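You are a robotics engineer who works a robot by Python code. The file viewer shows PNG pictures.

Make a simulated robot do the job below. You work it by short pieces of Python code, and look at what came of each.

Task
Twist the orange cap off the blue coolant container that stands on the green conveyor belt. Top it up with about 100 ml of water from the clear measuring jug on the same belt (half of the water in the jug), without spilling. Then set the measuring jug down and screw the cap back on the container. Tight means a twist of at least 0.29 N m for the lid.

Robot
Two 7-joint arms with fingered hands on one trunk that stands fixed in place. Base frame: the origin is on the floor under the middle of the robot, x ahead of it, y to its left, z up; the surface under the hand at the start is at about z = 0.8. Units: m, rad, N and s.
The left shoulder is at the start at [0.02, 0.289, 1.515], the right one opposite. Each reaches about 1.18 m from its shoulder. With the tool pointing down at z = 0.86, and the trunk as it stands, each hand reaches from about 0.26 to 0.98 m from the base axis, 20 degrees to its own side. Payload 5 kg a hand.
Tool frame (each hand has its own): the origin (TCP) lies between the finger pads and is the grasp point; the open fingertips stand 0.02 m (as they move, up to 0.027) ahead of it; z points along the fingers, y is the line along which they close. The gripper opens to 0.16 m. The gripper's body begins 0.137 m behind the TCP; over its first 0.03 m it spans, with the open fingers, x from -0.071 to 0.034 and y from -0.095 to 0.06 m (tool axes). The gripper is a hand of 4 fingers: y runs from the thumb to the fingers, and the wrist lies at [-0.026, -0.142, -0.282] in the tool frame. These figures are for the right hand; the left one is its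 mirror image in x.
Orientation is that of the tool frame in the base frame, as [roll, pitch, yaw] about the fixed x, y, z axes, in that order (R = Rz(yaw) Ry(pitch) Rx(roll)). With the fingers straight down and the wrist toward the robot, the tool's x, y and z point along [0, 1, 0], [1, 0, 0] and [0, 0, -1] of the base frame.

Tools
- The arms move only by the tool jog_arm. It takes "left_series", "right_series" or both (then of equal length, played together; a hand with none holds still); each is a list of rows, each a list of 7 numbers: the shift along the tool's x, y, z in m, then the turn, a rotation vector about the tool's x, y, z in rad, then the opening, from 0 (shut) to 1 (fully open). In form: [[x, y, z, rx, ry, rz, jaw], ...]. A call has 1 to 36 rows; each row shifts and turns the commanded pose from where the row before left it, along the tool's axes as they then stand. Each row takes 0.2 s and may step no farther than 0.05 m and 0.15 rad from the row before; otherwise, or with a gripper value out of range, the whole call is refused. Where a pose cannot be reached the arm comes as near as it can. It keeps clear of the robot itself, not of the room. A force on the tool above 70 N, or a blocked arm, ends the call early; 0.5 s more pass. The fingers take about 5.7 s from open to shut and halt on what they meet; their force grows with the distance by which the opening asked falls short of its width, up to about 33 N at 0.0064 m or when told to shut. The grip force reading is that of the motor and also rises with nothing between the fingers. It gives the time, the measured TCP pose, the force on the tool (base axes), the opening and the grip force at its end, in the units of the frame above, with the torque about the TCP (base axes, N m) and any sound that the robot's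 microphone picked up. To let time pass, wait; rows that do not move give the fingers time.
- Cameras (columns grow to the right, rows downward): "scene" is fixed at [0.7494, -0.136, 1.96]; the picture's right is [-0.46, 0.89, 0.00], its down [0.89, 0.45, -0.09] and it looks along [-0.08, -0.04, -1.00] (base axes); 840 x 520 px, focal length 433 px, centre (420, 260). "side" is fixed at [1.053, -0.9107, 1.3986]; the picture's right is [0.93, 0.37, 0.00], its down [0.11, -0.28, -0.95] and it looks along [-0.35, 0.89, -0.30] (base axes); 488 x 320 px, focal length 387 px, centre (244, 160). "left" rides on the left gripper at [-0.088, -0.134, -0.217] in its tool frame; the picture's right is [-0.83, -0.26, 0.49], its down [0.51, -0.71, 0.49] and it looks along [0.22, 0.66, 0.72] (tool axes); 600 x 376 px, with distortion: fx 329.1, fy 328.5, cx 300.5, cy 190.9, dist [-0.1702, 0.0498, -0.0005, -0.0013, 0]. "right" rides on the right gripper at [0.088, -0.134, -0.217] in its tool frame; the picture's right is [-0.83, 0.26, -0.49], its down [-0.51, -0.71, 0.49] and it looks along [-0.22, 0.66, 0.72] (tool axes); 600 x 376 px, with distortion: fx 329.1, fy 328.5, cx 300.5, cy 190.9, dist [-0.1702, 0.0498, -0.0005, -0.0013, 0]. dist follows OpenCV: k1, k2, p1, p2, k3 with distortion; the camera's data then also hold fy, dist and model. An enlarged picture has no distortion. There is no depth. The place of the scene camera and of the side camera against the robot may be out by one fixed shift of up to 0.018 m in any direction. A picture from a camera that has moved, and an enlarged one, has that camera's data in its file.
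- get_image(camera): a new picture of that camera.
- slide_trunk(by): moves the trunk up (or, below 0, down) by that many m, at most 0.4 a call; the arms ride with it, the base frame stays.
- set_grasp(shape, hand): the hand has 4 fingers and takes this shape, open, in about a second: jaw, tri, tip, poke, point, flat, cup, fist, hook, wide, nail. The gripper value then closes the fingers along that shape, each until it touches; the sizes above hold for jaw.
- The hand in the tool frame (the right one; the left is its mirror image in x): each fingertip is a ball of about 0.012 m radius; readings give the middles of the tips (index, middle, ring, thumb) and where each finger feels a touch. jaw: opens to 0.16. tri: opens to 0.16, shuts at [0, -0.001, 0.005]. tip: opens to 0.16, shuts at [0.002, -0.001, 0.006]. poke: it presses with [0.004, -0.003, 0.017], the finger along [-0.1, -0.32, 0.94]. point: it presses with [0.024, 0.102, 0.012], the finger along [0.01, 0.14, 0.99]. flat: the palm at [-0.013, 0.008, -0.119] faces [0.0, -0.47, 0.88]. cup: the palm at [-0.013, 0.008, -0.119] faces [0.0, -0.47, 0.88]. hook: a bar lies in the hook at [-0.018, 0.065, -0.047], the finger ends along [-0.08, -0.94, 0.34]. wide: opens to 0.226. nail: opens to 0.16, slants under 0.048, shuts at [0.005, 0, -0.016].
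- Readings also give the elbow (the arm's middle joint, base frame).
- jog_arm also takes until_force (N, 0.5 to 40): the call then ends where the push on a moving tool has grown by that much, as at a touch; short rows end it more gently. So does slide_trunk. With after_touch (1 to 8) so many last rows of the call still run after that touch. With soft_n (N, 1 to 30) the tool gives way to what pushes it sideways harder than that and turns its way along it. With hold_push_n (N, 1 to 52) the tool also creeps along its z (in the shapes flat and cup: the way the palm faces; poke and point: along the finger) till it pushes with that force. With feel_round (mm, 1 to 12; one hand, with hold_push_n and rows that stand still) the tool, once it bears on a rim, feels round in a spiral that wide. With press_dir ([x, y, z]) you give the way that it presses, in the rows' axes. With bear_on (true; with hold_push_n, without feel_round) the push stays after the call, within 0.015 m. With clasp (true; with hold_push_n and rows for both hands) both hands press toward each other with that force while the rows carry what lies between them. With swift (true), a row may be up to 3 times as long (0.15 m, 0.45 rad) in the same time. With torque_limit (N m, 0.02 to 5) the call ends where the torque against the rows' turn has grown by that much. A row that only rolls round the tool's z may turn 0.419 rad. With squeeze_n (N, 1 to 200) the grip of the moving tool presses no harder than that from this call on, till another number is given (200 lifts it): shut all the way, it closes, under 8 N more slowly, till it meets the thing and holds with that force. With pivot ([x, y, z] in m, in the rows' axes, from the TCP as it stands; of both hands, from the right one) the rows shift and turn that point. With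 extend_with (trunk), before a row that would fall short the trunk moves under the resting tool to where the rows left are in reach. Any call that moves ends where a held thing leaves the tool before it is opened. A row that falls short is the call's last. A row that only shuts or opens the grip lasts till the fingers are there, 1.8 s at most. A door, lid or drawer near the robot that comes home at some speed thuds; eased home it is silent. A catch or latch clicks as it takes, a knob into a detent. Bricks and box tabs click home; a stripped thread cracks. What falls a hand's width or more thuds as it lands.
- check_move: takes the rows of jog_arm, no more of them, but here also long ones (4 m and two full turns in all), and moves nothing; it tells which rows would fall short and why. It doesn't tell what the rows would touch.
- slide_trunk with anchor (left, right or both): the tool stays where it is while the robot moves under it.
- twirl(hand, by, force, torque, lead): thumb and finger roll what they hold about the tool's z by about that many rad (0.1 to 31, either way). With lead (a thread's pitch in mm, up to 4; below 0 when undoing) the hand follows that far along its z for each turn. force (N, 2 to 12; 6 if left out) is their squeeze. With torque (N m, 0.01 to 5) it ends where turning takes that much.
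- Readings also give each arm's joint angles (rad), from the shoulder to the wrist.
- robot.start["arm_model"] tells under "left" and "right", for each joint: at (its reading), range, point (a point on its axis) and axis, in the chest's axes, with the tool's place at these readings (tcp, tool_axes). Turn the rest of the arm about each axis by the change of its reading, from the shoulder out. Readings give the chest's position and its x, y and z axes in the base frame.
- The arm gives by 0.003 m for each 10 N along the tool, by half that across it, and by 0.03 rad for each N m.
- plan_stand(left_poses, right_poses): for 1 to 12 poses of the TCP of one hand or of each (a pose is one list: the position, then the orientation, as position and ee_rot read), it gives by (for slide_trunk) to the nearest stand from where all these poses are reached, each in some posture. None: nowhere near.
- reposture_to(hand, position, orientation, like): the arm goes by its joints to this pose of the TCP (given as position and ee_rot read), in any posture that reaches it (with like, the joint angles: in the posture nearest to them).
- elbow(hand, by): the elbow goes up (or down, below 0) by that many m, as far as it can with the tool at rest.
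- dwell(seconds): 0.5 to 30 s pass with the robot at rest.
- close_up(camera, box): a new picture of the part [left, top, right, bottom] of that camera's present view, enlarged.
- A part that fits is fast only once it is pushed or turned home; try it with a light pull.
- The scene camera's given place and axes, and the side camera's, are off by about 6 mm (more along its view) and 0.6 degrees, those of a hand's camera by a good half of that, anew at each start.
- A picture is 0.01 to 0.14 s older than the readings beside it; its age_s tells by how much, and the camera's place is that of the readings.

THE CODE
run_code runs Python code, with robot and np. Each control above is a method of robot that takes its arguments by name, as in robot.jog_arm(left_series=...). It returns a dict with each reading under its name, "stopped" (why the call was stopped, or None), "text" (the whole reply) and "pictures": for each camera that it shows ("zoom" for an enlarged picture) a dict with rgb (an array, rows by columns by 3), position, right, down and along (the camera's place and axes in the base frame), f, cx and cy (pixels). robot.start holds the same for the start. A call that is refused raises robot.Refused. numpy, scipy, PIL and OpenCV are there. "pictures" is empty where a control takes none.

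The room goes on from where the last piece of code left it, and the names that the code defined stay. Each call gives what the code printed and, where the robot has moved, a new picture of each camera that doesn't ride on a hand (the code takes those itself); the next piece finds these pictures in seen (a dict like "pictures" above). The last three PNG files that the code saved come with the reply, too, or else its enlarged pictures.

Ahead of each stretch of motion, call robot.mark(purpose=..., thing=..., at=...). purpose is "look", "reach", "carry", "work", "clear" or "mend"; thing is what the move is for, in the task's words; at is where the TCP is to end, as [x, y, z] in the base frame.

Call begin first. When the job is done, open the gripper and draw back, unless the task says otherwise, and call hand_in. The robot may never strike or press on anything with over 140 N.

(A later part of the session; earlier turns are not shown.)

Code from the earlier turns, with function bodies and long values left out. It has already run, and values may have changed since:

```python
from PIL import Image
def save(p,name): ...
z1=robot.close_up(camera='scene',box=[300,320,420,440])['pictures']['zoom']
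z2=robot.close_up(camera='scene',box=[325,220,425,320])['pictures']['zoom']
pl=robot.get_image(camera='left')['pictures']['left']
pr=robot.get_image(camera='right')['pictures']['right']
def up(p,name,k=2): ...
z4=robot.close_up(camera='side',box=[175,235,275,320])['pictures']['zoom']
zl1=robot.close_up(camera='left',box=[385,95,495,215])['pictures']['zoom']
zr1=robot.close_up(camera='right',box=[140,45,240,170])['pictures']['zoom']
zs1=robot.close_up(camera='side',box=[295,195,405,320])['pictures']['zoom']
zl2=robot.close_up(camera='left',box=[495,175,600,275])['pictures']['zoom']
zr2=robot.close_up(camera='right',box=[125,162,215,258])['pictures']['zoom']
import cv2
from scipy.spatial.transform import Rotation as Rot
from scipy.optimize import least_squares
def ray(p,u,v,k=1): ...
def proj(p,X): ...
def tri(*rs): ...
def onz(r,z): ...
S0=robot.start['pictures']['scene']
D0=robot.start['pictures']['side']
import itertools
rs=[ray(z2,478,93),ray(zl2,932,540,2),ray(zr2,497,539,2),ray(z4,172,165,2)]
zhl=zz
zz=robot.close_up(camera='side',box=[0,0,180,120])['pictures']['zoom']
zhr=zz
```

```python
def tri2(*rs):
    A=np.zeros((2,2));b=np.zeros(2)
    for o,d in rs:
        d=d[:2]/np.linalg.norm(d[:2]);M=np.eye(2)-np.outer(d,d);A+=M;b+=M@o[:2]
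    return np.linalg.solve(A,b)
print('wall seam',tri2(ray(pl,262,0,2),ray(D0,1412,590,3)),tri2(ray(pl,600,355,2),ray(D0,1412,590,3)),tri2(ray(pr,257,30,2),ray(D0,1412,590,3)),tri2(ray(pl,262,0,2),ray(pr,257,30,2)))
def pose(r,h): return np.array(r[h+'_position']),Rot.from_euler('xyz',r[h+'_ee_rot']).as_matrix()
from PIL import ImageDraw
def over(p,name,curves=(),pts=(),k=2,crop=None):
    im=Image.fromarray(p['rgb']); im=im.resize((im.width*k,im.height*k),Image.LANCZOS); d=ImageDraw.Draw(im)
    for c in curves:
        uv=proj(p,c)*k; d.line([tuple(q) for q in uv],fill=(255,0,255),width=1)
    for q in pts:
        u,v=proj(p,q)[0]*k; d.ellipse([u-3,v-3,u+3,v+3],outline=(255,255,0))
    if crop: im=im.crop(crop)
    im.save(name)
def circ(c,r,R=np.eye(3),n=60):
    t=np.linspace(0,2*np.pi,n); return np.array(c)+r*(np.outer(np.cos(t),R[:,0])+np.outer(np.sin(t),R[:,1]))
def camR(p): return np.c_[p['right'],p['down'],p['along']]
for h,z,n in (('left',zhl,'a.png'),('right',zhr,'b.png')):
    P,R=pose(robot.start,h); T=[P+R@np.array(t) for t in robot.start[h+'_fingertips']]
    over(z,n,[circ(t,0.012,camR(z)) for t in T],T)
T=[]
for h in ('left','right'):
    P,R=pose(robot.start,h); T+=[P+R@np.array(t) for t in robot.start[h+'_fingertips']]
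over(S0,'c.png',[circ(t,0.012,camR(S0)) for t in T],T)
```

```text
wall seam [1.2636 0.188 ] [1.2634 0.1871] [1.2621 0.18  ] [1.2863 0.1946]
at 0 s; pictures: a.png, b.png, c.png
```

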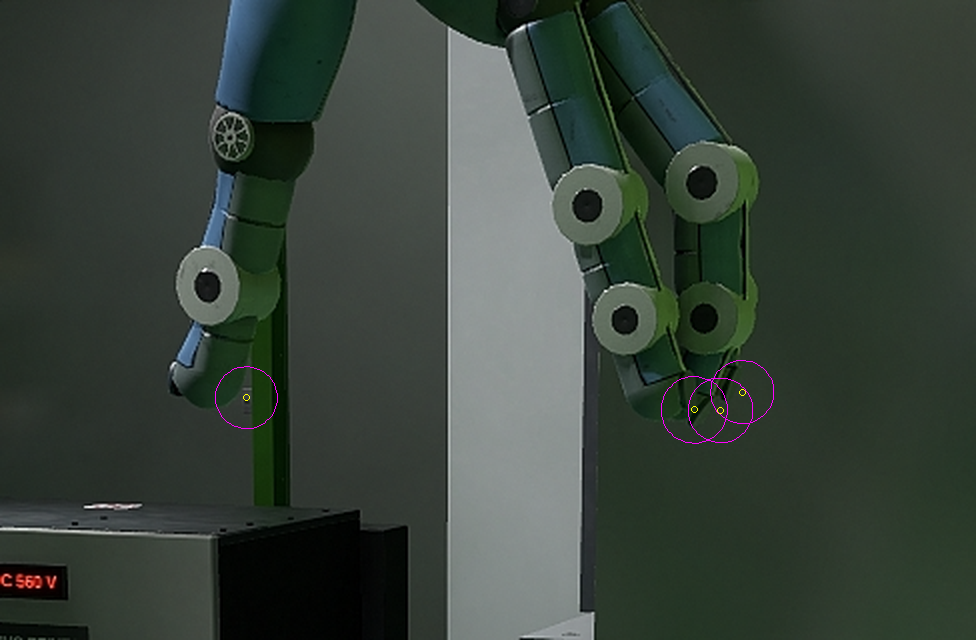

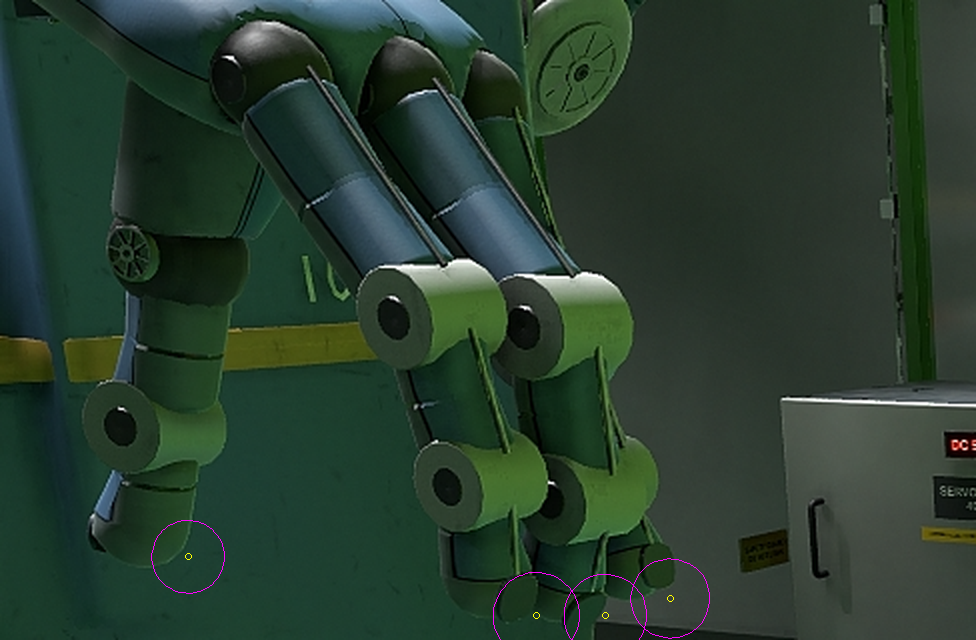

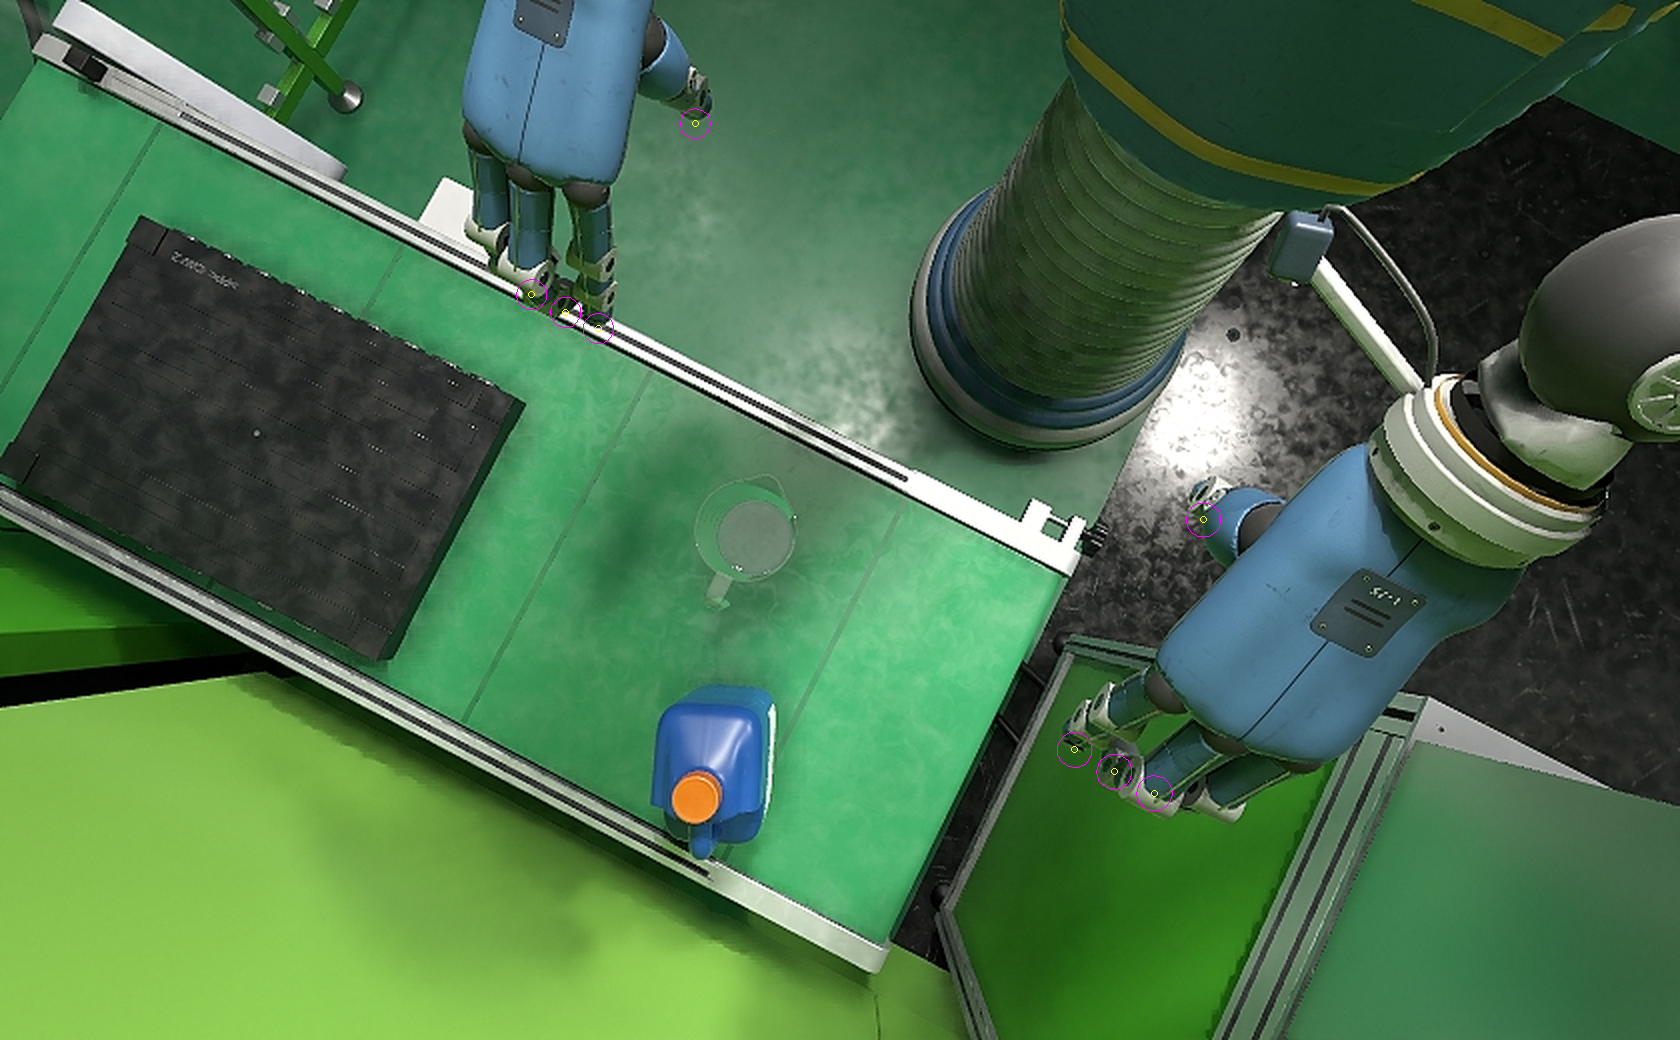

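```python
def tips(r,h):
    P,R=pose(r,h); return [P+R@np.array(t) for t in r[h+'_fingertips']]
zfl=robot.close_up(camera='left',box=[200,110,340,220])['pictures']['zoom']
zfr=robot.close_up(camera='right',box=[270,110,410,220])['pictures']['zoom']
zfs=robot.close_up(camera='scene',box=[220,20,370,175])['pictures']['zoom']
for h,z,n in (('left',zfl,'a.png'),('right',zfr,'b.png'),('right',zfs,'c.png')):
    T=tips(robot.start,h); over(z,n,[circ(t,0.012,camR(z)) for t in T],T)
```

```text
at 0 s; pictures: a.png, b.png, c.png
```

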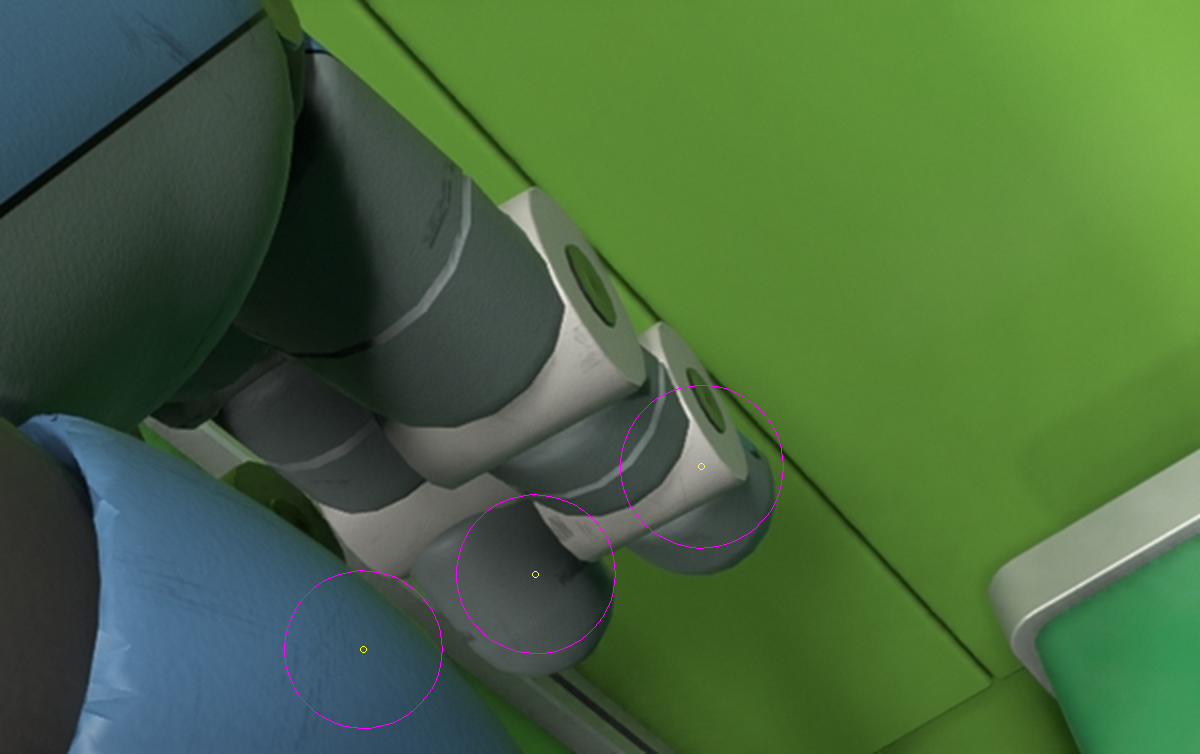

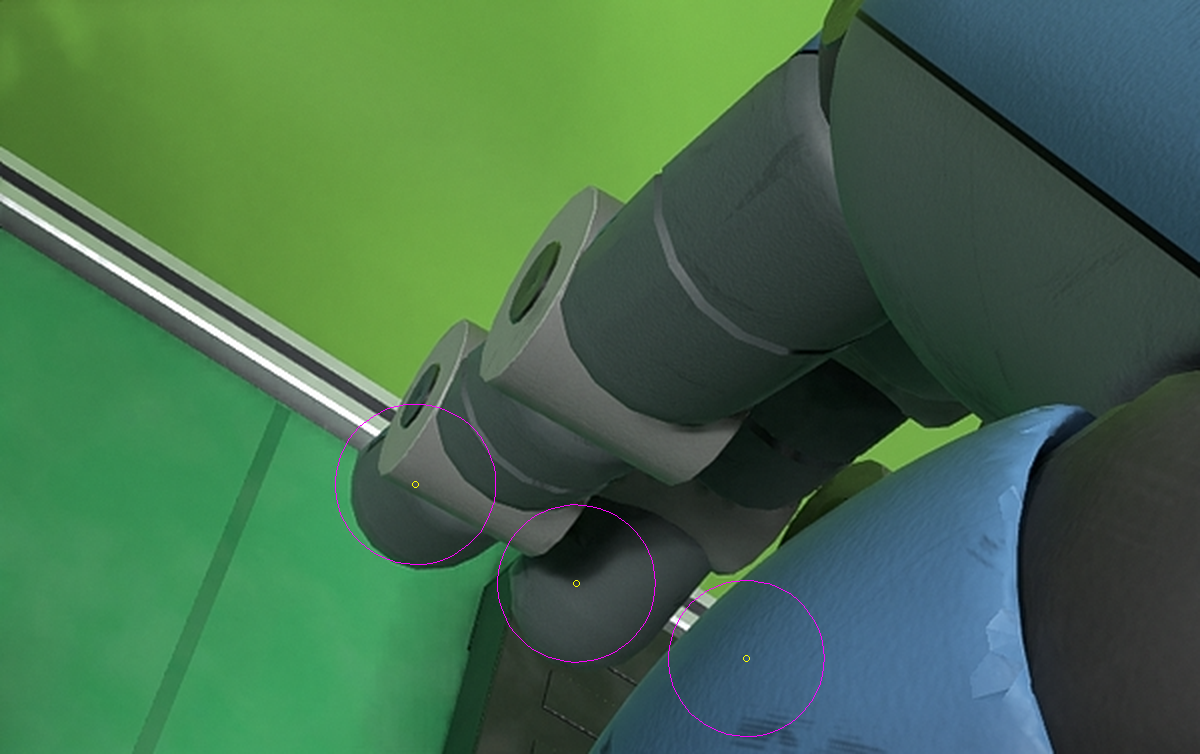

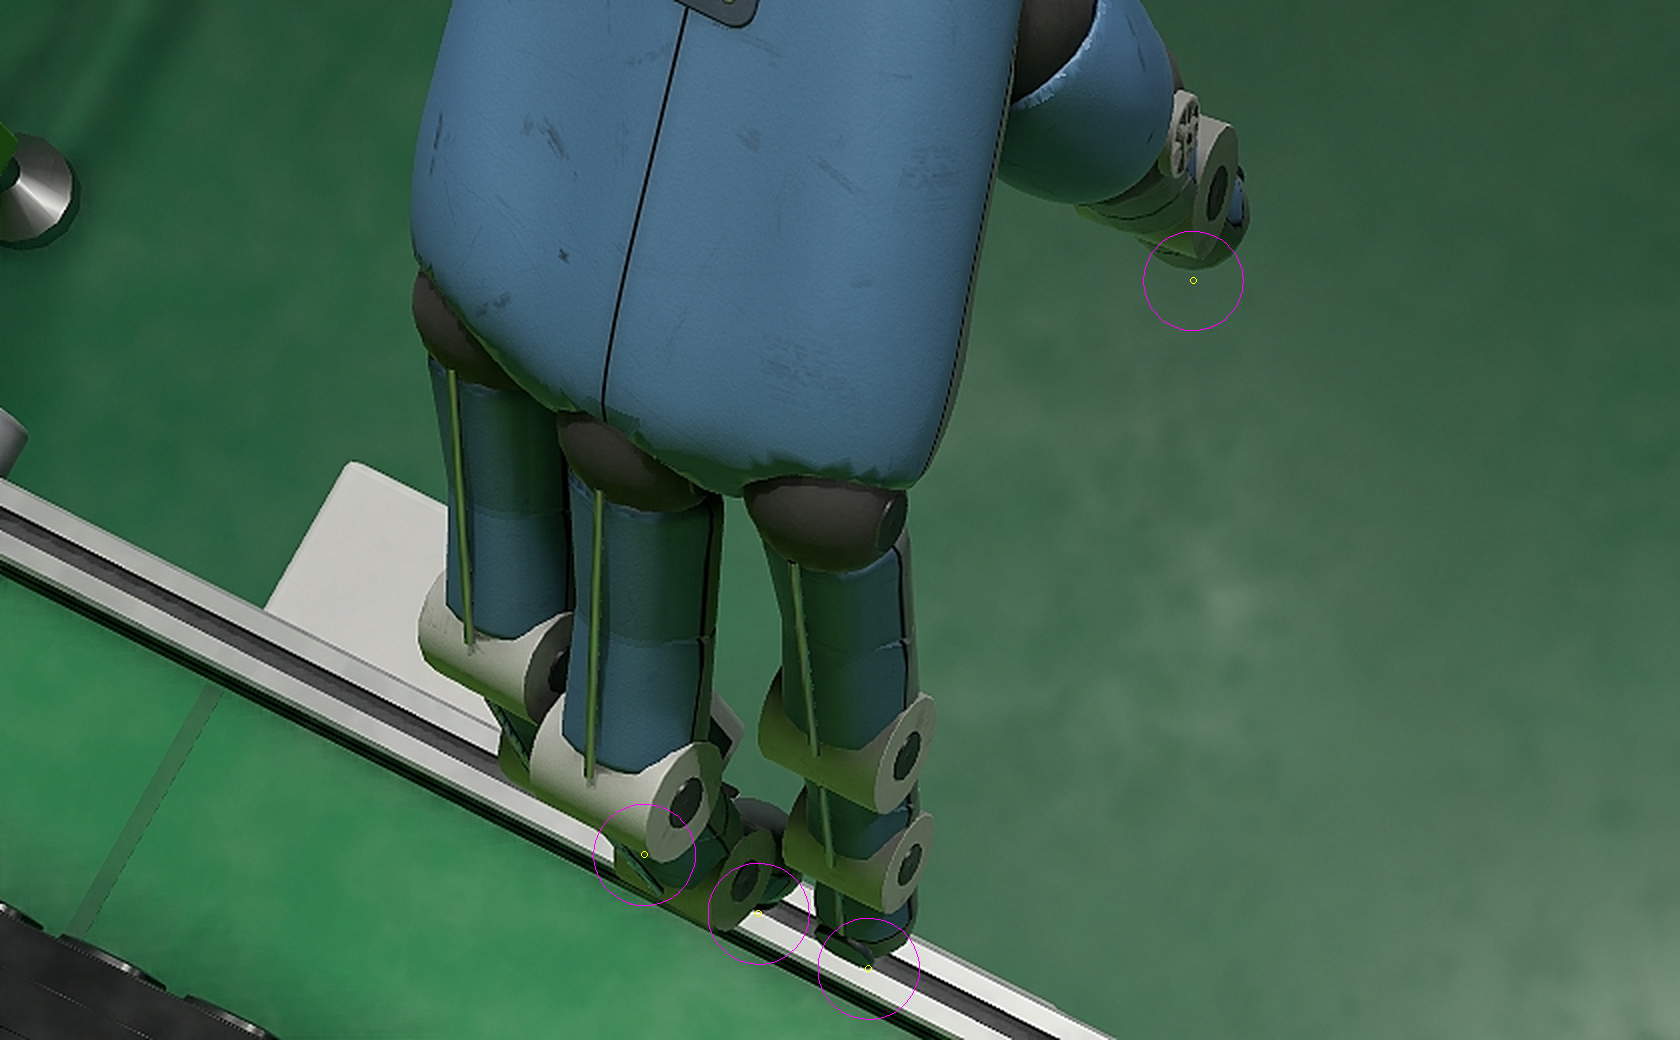

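```python
def corr(p,c):
    q=dict(p); R=camR(p); U,_,Vt=np.linalg.svd(R); R=U@Vt
    q['position']=np.array(p['position'])+R@c[:3]; R2=R@Rot.from_rotvec(c[3:6]).as_matrix()
    q['right'],q['down'],q['along']=R2.T; return q
names=['scene','side','left','right']
nomR=np.array([[0.011,0.092,0.005],[-0.019,0.092,0.006],[-0.048,0.093,0],[0,-0.093,0.003]])
nom={'right':nomR,'left':nomR*[-1,1,1]}
TT={h:[pose(robot.start,h)[0]+pose(robot.start,h)[1]@t for t in nom[h]] for h in nom}
known=[('left',zfl,694,495,2,TT['left'][0],.0007),('left',zfl,534,597,2,TT['left'][1],.0007),
('right',zfr,431,489,2,TT['right'][0],.0007),('right',zfr,590,590,2,TT['right'][1],.0007),
('scene',zfs,1198,218,2,TT['right'][3],.001),('scene',zfs,868,906,2,TT['right'][0],.001),
('scene',S0,1079,731,2,TT['left'][0],.002),
('side',zhl,209,376,2,TT['left'][3],.001),('side',zhl,657,388,2,TT['left'][0],.001),
('side',zhr,146,529,2,TT['right'][3],.001),('side',zhr,487,581,2,TT['right'][2],.0015)]
feats={'cap':[('scene',z1,367,346,1),('left',zl1,473,141,2),('right',zr1,717,114,2),('side',zs1,503,62,2)],
'corner':[('scene',S0,887,941,2),('left',zfl,1037,632,2),('right',zr1,155,95,2)],
'seamn':[('scene',S0,902,505,2),('left',pl,1033,675,2),('right',pr,118,492,2)],
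'seam2f':[('scene',S0,466,721,2),('left',pl,1038,186,2),('right',zfr,284,406,2)],
'htip':[('scene',z2,346,422,1),('left',zl2,374,228,2),('right',zr2,715,240,2),('side',z4,718,612,2)],
'hroot':[('left',zl2,484,166,2),('right',zr2,728,164,2),('side',z4,592,270,2)],
'labL':[('scene',z1,527,153,1),('left',zl1,617,607,2),('right',zr1,455,497,2)],
'labLb':[('scene',z1,536,139,1),('left',zl1,645,706,2),('right',zr1,424,620,2)]}
rim=[('scene',z2,1,[(278,238),(283,278),(300,318),(330,346),(402,367),(460,359),(510,318),(533,272),(541,225),(292,178),(330,132)]),
('left',zl2,2,[(378,295),(392,228),(440,172),(498,134),(590,108),(682,106),(800,133),(900,186),(970,265),(990,335),(395,370),(450,437),(550,497)]),
('right',zr2,2,[(367,290),(385,215),(440,150),(520,112),(605,102),(708,123),(803,185),(850,250),(867,325),(850,405),(800,465)]),
('side',z4,2,[(492,94),(570,122),(616,190),(590,255),(530,292),(420,316),(320,311),(258,292),(400,87)])]
def res(x):
    C={n:x[6*i:6*i+6] for i,n in enumerate(names)}; sh=x[24:27]; J=x[27:31]; r=[]
    for n,p,u,v,k,X,s in known:
        o,d=ray(corr(p,C[n]),u,v,k); r+=list(np.cross(X-o,d)/s)
    for f,ob in feats.items():
        rs=[ray(corr(p,C[n]),u,v,k) for n,p,u,v,k in ob]; X,_=tri(*rs)
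        for o,d in rs: r+=list(np.cross(X-o,d)/(0.0005 if f=='cap' else 0.0015))
    for n,p,k,uv in rim:
        q=corr(p,C[n])
        for u,v in uv: r.append((np.linalg.norm(onz(ray(q,u,v,k),J[2])[:2]-J[:2])-J[3])/0.001)
    for n,p in (('scene',S0),('side',D0)):
        r+=list((C[n][:3]-camR(p).T@sh)/0.005)+list(C[n][3:]/0.007)
    for n in ('left','right'): r+=list(C[n][:3]/0.0025)+list(C[n][3:]/0.004)
    r+=list(sh/0.01)
    return np.array(r)
x0=np.r_[np.zeros(27),0.75,-0.265,0.94,0.058]
sol=least_squares(res,x0,loss='soft_l1');x=sol.x
CC={n:x[6*i:6*i+6] for i,n in enumerate(names)};print(CC,x[24:],sol.cost)
for f,ob in feats.items(): print(f,tri(*[ray(corr(p,CC[n]),u,v,k) for n,p,u,v,k in ob]))
print('spout',tri(*[ray(corr(p,CC[n]),u,v,k) for n,p,u,v,k in [('scene',z2,480,96,1),('left',zl2,927,538,2),('right',zr2,497,535,2),('side',z4,177,165,2)]]))
```

```text
{'scene': array([-0.0043,  0.0124,  0.0026, -0.0033,  0.0036,  0.0045]), 'side': array([ 0.0115,  0.0099,  0.0013,  0.0015,  0.0026, -0.0011]), 'left': array([-0.0001, -0.0038, -0.001 , -0.0008,  0.003 , -0.0056]), 'right': array([-0.0016, -0.0001,  0.0005,  0.0034, -0.    , -0.0001])} [ 0.0111  0.002  -0.0059  0.7461 -0.263   0.9443  0.0589] 24.619636636059433
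cap (array([ 1.0089, -0.1678,  1.0712]), array([0.    , 0.0005, 0.0005, 0.0003]))
corner (array([1.1325, 0.12  , 0.8016]), array([0.0046, 0.0011, 0.0039]))
seamn (array([ 0.6129, -0.1103,  0.7922]), array([0.0032, 0.0035, 0.0017]))
seam2f (array([ 1.128 , -0.4913,  0.8099]), array([0.0006, 0.0008, 0.0006]))
htip (array([ 0.8406, -0.262 ,  0.8336]), array([0.001 , 0.0007, 0.002 , 0.0018]))
hroot (array([ 0.8026, -0.2618,  0.9334]), array([0.0009, 0.0004, 0.0013]))
labL (array([ 0.9234, -0.1432,  0.9064]), array([0.0005, 0.0012, 0.0011]))
labLb (array([ 0.9267, -0.1431,  0.8201]), array([0.0003, 0.0009, 0.0009]))
spout (array([ 0.6758, -0.267 ,  0.9413]), array([0.0035, 0.0007, 0.0029, 0.0013]))
at 0 s; pictures: none, as the robot has not moved
```

```python
def C(p,n): return corr(p,CC[n])
CAP=np.array([1.0089,-0.1678,1.0712])
# container edges from the top view
q=C(z1,'scene')
for z in (1.0,1.01):
    a,b,c,d=[onz(ray(q,*uv),z) for uv in [(281,200),(270,355),(513,215),(504,365)]]
    e=onz(ray(q,400,139),z)
    print(z,a,b,c,d,e,np.degrees(np.arctan2(*(b-a)[[1,0]])),np.degrees(np.arctan2(*(d-c)[[1,0]])))
def rrect(c,yaw,L,W,r,z):
    P=[]
    for i,(sx,sy) in enumerate([(1,1),(-1,1),(-1,-1),(1,-1)]):
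        for t in np.linspace(i*np.pi/2,(i+1)*np.pi/2,7): P.append([sx*(L/2-r)+r*np.cos(t),sy*(W/2-r)+r*np.sin(t),0])
    P.append(P[0]); return Rot.from_euler('z',yaw).apply(P)+[c[0],c[1],z]
yawC=np.radians(23.5);uC=np.array([np.cos(yawC),np.sin(yawC),0]);vC=np.array([-uC[1],uC[0],0])
cc=CAP-0.012*uC
cur=[rrect(cc,yawC,0.168,0.116,0.024,z) for z in (0.8,0.906,1.005)]+[circ(CAP,0.0245),circ(CAP-[0,0,0.025],0.0245)]
over(C(zl1,'left'),'a.png',cur);over(C(zr1,'right'),'b.png',cur);over(C(zs1,'side'),'c.png',cur)
```

```text
1.0 [ 0.9849 -0.2421  1.    ] [ 1.0544 -0.2115  1.    ] [ 0.9391 -0.135   1.    ] [ 1.0062 -0.1054  1.    ] [ 0.9313 -0.2029  1.    ] 23.76763810378594 23.80304002587127
1.01 [ 0.9826 -0.2409  1.01  ] [ 1.0514 -0.2107  1.01  ] [ 0.9372 -0.135   1.01  ] [ 1.0037 -0.1057  1.01  ] [ 0.9296 -0.2021  1.01  ] 23.76763810378594 23.803040025871272
at 0 s; pictures: a.png, b.png, c.png
```

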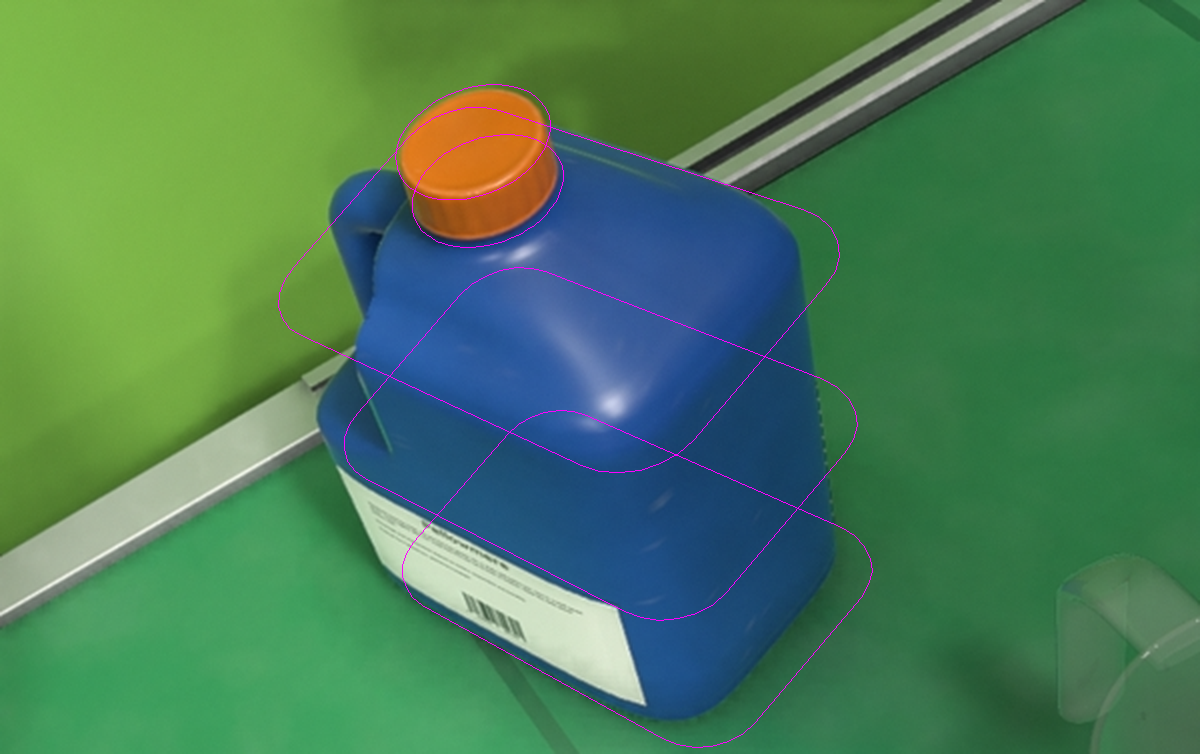

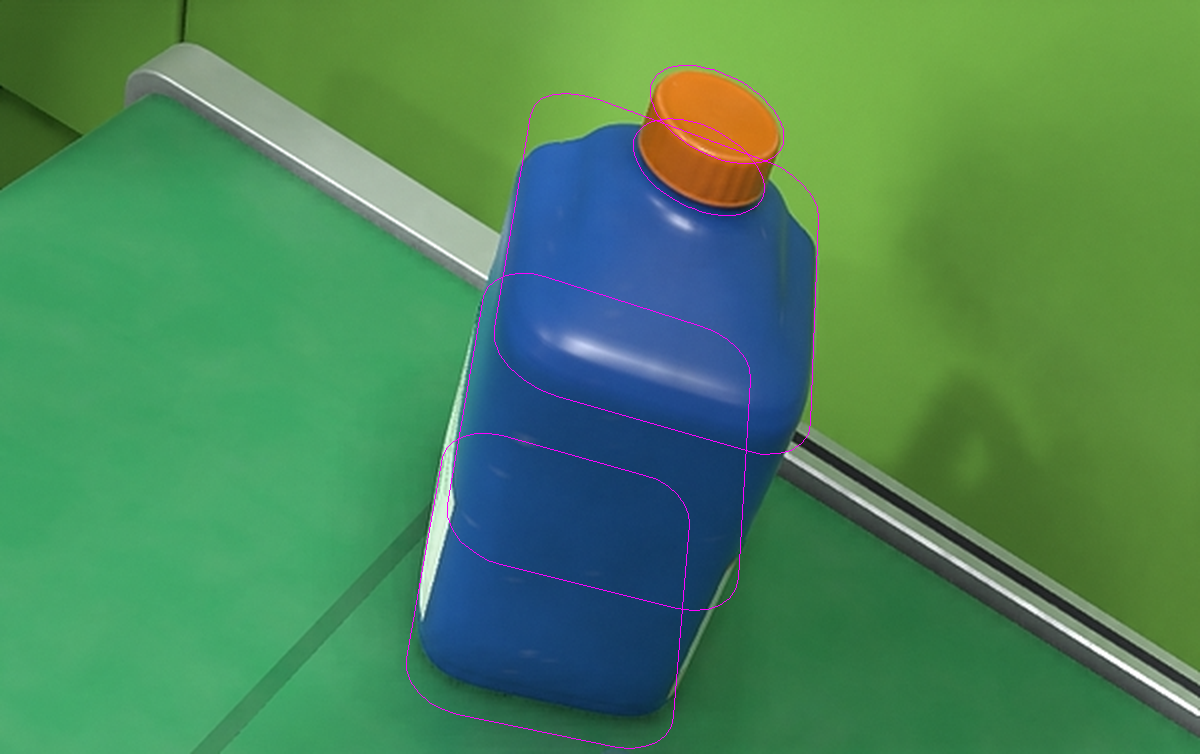

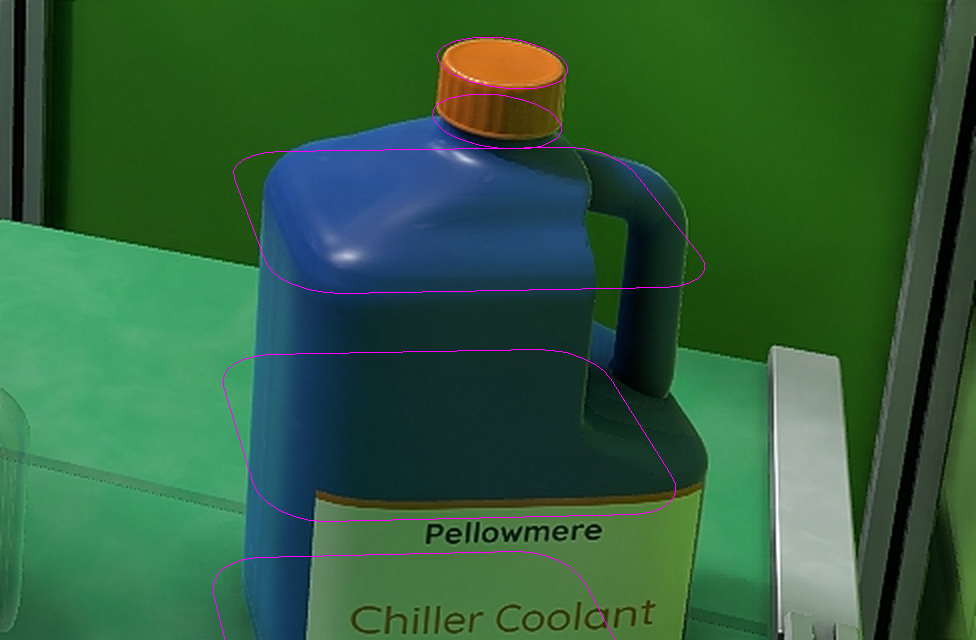

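```python
yawC=np.radians(23.8);uC=np.array([np.cos(yawC),np.sin(yawC),0]);vC=np.array([-uC[1],uC[0],0])
AM=robot.start['arm_model']
def chest(r): return np.array(r['chest position']),np.array(r['chest axes']).T
def fk(h,q,ch=None):
    m=AM[h]; R=np.eye(3);t=np.zeros(3);pts=[]
    for i in range(7):
        a=np.array(m['axis'][i]);a/=np.linalg.norm(a);p=np.array(m['point'][i]);pts.append(R@p+t)
        Ri=Rot.from_rotvec(a*(q[i]-m['at'][i])).as_matrix()
        t=R@(p-Ri@p)+t;R=R@Ri
    P=R@np.array(m['tcp'])+t;RR=R@np.array(m['tool_axes']).T
    cp,cR=ch if ch is not None else chest(robot.start)
    return cp+cR@P,cR@RR,np.array([cp+cR@p for p in pts])
for h in ('left','right'):
    P,R,pts=fk(h,robot.start[h+'_joint angles']);print(P,robot.start[h+'_position'],'\n',R.T@(pts[5]-P),np.linalg.norm(pts[3]-pts[1]),np.linalg.norm(pts[5]-pts[3]),pts[1])
    q=np.array(robot.start[h+'_joint angles']);
    for e in (0.035,0.2,0.3,0.5):
        q[3]=e;pts=fk(h,q)[2];print(e,np.linalg.norm(pts[5]-pts[1]))
def Rzy(z,y):
    z=np.array(z,float);z/=np.linalg.norm(z);y=np.array(y,float);y-=z*(y@z);y/=np.linalg.norm(y);return np.c_[np.cross(y,z),y,z]
def az(a): a=np.radians(a);return np.array([np.cos(a),np.sin(a),0])
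def P6(P,R): return [float(v) for v in np.r_[P,Rot.from_matrix(R).as_euler('xyz')]]
DN=np.array([0,0,-1.])
for a in (-40,-30,-20,-10,0,10,20,30):
    r=robot.plan_stand(right_poses=[P6(CAP-[0,0,0.005],Rzy(DN,az(a)))]);print(a,r['text'])
```

```text
[0.6663 0.069  1.3601] [0.6778, 0.0673, 1.3571] 
 [ 0.0264 -0.1424 -0.282 ] 0.4485712192734709 0.41421479201224976 [0.019  0.289  1.5136]
0.035 0.8610725483751072
0.2 0.8626259474465892
0.3 0.860715103516859
0.5 0.8504598738989265
[ 0.5468 -0.413   1.2978] [0.5565, -0.4144, 1.2926] 
 [-0.0264 -0.1425 -0.282 ] 0.44853308653427243 0.41429990735770406 [ 0.0189 -0.2892  1.5137]
0.035 0.86112560546543
0.2 0.8626690340642444
0.3 0.8607519820757491
0.5 0.8504840469868752
-40 by: None
-30 by: None
-20 by: None
-10 by: None
0 by: None
10 by: None
20 by: None
30 by: None
at 0 s; pictures: scene, side
```

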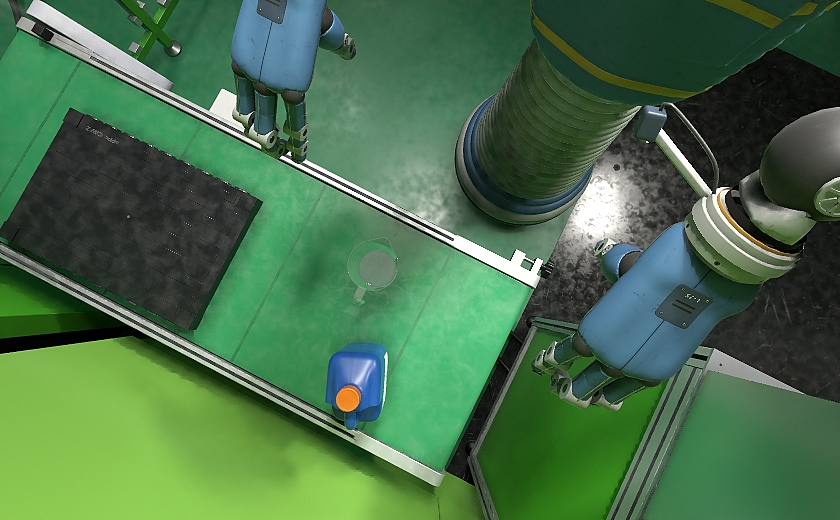

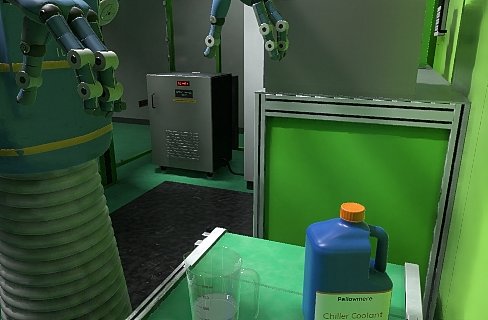

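```python
for dx in (0.005,0.01,0.02,0.03,0.04,0.05,0.07,0.1):
    print(dx,[robot.plan_stand(right_poses=[P6(CAP-[dx,0,0.005],Rzy(DN,az(a)))])['text'] for a in (-40,-25,-3,20,35)])
def rowto(P0,R0,P1,R1,j): return [float(v) for v in np.r_[R0.T@(P1-P0),Rot.from_matrix(R0.T@R1).as_rotvec(),j]]
P0,R0=pose(robot.start,'right')
r=robot.check_move(right_series=[rowto(P0,R0,CAP-[0,0,0.005],Rzy(DN,az(-3)),1)]);print(r['text'])
r=robot.check_move(right_series=[rowto(P0,R0,CAP+[0,0,0.16],Rzy(DN,az(-3)),1)]);print(r['text'])
```

```text
0.005 ['by: None', 'by: None', 'by: None', 'by: None', 'by: None']
0.01 ['by: None', 'by: None', 'by: None', 'by: None', 'by: None']
0.02 ['by: None', 'by: None', 'by: None', 'by: None', 'by: None']
0.03 ['by: None', 'by: None', 'by: None', 'by: None', 'by: None']
0.04 ['by: None', 'by: None', 'by: -0.1', 'by: None', 'by: None']
0.05 ['by: None', 'by: -0.1', 'by: -0.1', 'by: -0.1', 'by: None']
0.07 ['by: -0.1', 'by: -0.1', 'by: -0.1', 'by: -0.1', 'by: -0.2']
0.1 ['by: -0.1', 'by: -0.1', 'by: -0.1', 'by: -0.1', 'by: -0.1']
every row is in reach
right fingertips at the last pose, as now bent (base frame): [[1.098, -0.16, 1.063], [1.097, -0.19, 1.062], [1.097, -0.219, 1.068], [0.914, -0.161, 1.065]]
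every row is in reach
right fingertips at the last pose, as now bent (base frame): [[1.098, -0.159, 1.228], [1.098, -0.189, 1.227], [1.097, -0.218, 1.233], [0.914, -0.161, 1.23]]
at 0 s; pictures: scene, side
```

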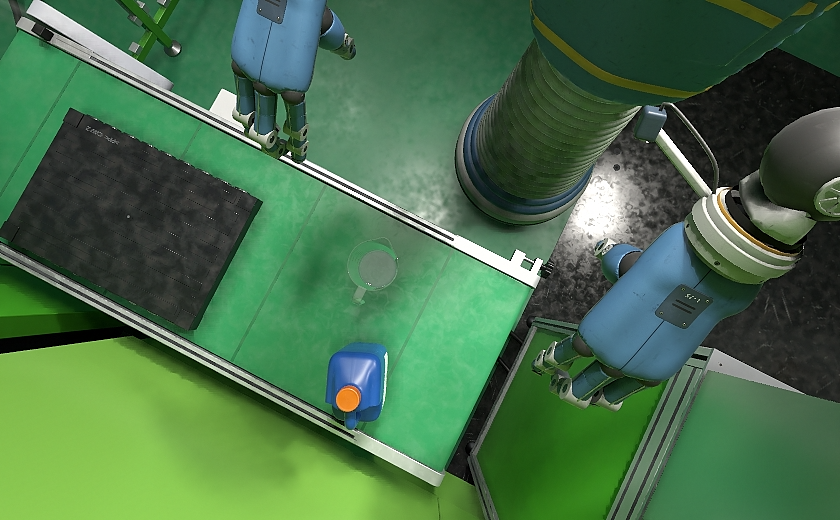

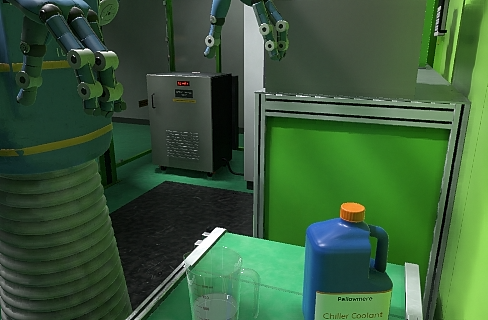

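```python
def onplane(r,p0,n): o,d=r; return o+d*((p0-o)@n)/(d@n)
def uvz(X,c=None):
    c=CAP if c is None else c
    return np.array([(X-c)@uC,(X-c)@vC,X[2]])
q=C(zs1,'side')
for nm,uv,v in [('notch floor side',(583,425),-.058),('notch top side',(594,290),-.058),('far shoulder',(707,465),-.04),('handle base',(667,397),0),('handle inner',(622,280),0),('handle outer',(684,280),0),('handle top',(600,152),0),('notch mid top',(580,152),0),('notch v.03',(588,205),-.03),('notch floor',(590,372),-.012),('shoulder near neck',(440,116),0),('sh2',(400,124),0.01),('near top',(275,205),0)]:
    print(nm,uvz(onplane(ray(q,*uv,2),CAP+v*vC,vC)))
print('black stripe',tri2(ray(C(S0,'scene'),100,668,2),ray(C(pr,'right'),1100,160,2)),'seam',tri2(ray(C(pl,'left'),262,0,2),ray(C(D0,'side'),1412,590,3)))
def holdpose(c,pitch=12,v=0.036,z=0.978,u=-0.0235):
    t=np.radians(pitch);R=Rzy(-vC*np.cos(t)+DN*np.sin(t),uC);P=np.r_[(c+u*uC+v*vC)[:2],z];return P,R
C2=CAP+[-0.042,0,0]
JUG=np.array([0.7461,-0.263,0.9443])
Rj=Rzy(DN,az(-72));Pj=JUG-[0,0,0.022]-0.009*Rj[:,0]
print(robot.plan_stand(left_poses=[P6(*holdpose(CAP))])['text'],robot.plan_stand(left_poses=[P6(Pj,Rj)])['text'],robot.plan_stand(right_poses=[P6(C2-[0,0,.005],Rzy(DN,az(-3)))])['text'])
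P0,R0=pose(robot.start,'left');up17=np.array([0,0,0.17])
Ph,Rh=holdpose(CAP)
SP=JUG+[-0.071,-0.002,0]
def pourpose(tilt,beta,tip):
    M=Rot.from_euler('z',beta,degrees=True).as_matrix()@Rot.from_euler('y',-tilt,degrees=True).as_matrix()
    return tip+M@(Pj-SP),M@Rj
seq=[(P0-up17,R0),(Ph,Rh),holdpose(C2),(holdpose(C2)[0]+0.08*vC,Rh),(Pj+[0,0,.12],Rj),(Pj,Rj),(Pj+[0,0,.2],Rj),pourpose(55,8,C2+[0,0,.04]),pourpose(76,8,C2+[0,0,.015])]
print(robot.check_move(left_series=[rowto(*a,*b,1) for a,b in zip(seq[:-1],seq[1:])])['text'])
for P,R in seq: print(np.linalg.norm(P+R@[0.0264,-0.1424,-0.282]-[0.019,0.289,1.344]),end=' ')
```

```text
notch floor side [ 0.0237 -0.058   0.9464]
notch top side [ 0.0221 -0.058   1.0046]
far shoulder [ 0.083  -0.04    0.9143]
handle base [0.0823 0.     0.9189]
handle inner [0.0576 0.     0.9742]
handle outer [0.0832 0.     0.9736]
handle top [0.0427 0.     1.0317]
notch mid top [ 0.0347 -0.      1.0319]
notch v.03 [ 0.0279 -0.03    1.0247]
notch floor [ 0.0436 -0.012   0.9395]
shoulder near neck [-0.0228  0.      1.0486]
sh2 [-0.0354  0.01    1.0406]
near top [-0.0861  0.      1.0111]
black stripe [ 1.2071 -0.8298] seam [1.2779 0.1915]
by: -0.5 by: -0.3 by: -0.1
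every row is in reach
left fingertips at the last pose, as now bent (base frame): [[1.022, -0.25, 1.329], [1.029, -0.241, 1.357], [1.029, -0.233, 1.386], [0.984, -0.075, 1.285]]
0.5666610389474733 0.8183339805675678 0.7821701139865576 0.7354498350744741 0.8117695029221677 0.8234668942188892 0.8137676117138745 0.8181087499481972 0.786981372420061
at 0 s; pictures: scene, side
```

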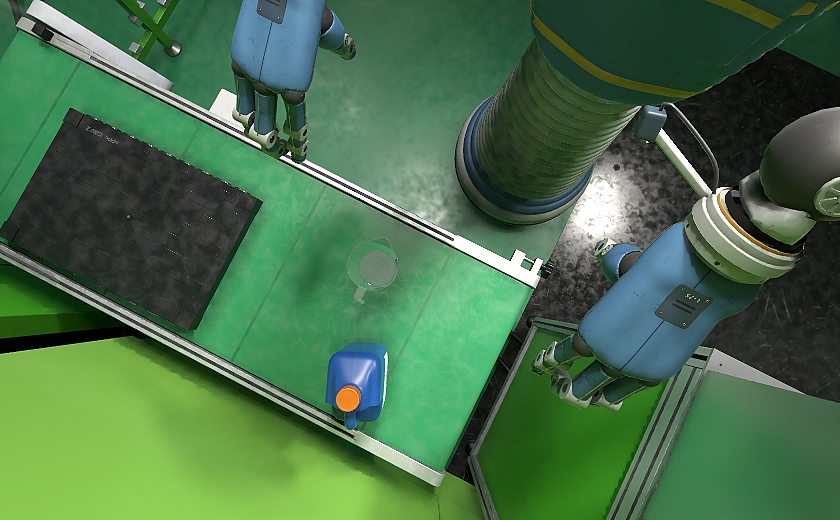

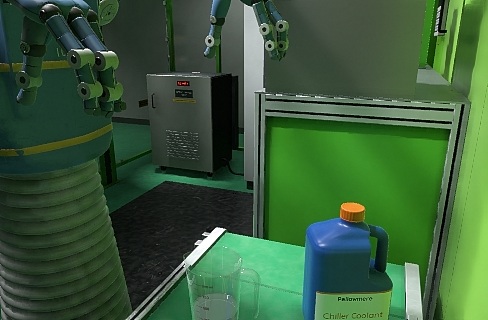

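```python
from scipy.spatial.transform import Slerp
Ph,Rh=holdpose(CAP,u=-0.027)
robot.mark(purpose='reach',thing='blue coolant container',at=[float(v) for v in Ph])
r=robot.slide_trunk(by=-0.2);print(r['text'])
r=robot.set_grasp(shape='tri',hand='left')
r=robot.set_grasp(shape='tri',hand='right');print(r['text'])
last=r
```

```text
t: 3.0
left_position: [0.6758, 0.0681, 1.1592]
left_ee_rot: [-3.14, -0.001, 1.57]
left_force: [-0.5, -0.4, 0.2]
left_wrist_torque: [0.0, 0.0, -0.01]
left_finger_gap: 0.1595
left_grip_force: 0.0
left_shape: jaw
left_fingertips: [[-0.0117, 0.0916, 0.0042], [0.0195, 0.0925, 0.0057], [0.048, 0.0928, 0.0002], [-0.0003, -0.0926, 0.0035]]
left_joint angles: [2.541, 0.202, 0.665, 1.904, 1.663, 0.693, -1.635]
left_elbow: [0.2907, 0.3553, 1.6674]
right_position: [0.5553, -0.4142, 1.0959]
right_ee_rot: [-3.141, -0.002, 1.569]
right_force: [-0.8, -0.7, 0.2]
right_wrist_torque: [0.01, -0.01, -0.03]
right_finger_gap: 0.1597
right_grip_force: 0.1
right_shape: jaw
right_fingertips: [[0.0107, 0.0917, 0.0059], [-0.019, 0.0919, 0.0059], [-0.0476, 0.0925, 0.0008], [0.0002, -0.0928, 0.0022]]
right_joint angles: [2.789, 0.04, -0.398, 2.293, -1.208, 0.333, 0.935]
right_elbow: [0.2045, -0.3217, 1.7241]
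trunk travel left (down, up): [-0.317, 0.373]
chest position: [0.0085, -0.0011, 1.3152]
chest axes: [[1.0, 0.0, -0.0063], [0.0, 1.0, 0.0014], [0.0063, -0.0014, 1.0]]
t: 4.8
left_position: [0.6755, 0.068, 1.1572]
left_ee_rot: [-3.14, -0.001, 1.571]
left_force: [0.0, 0.5, 0.3]
left_wrist_torque: [0.04, -0.01, 0.01]
left_finger_gap: 0.1585
left_grip_force: 0.1
left_shape: tri
left_fingertips: [[-0.0151, 0.0922, 0.0049], [0.0144, 0.0927, 0.0057], [0.0451, -0.0116, -0.086], [-0.0003, -0.0926, 0.0035]]
left_joint angles: [2.539, 0.202, 0.663, 1.904, 1.663, 0.691, -1.635]
left_elbow: [0.2927, 0.3577, 1.6621]
right_position: [0.5564, -0.4141, 1.0943]
right_ee_rot: [-3.141, -0.002, 1.569]
right_force: [0.4, 0.9, -1.0]
right_wrist_torque: [-0.03, -0.04, 0.01]
right_finger_gap: 0.1586
right_grip_force: 0.0
right_shape: tri
right_fingertips: [[0.0146, 0.0923, 0.0047], [-0.0151, 0.0924, 0.0067], [-0.0449, -0.0109, -0.0795], [0.0002, -0.0928, 0.0022]]
right_joint angles: [2.787, 0.037, -0.398, 2.293, -1.203, 0.337, 0.934]
right_elbow: [0.2043, -0.32, 1.7217]
trunk travel left (down, up): [-0.317, 0.373]
chest position: [0.0087, -0.001, 1.3151]
chest axes: [[1.0, 0.0, -0.0065], [0.0, 1.0, 0.0013], [0.0065, -0.0013, 1.0]]
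at 5 s; pictures: scene, side
```

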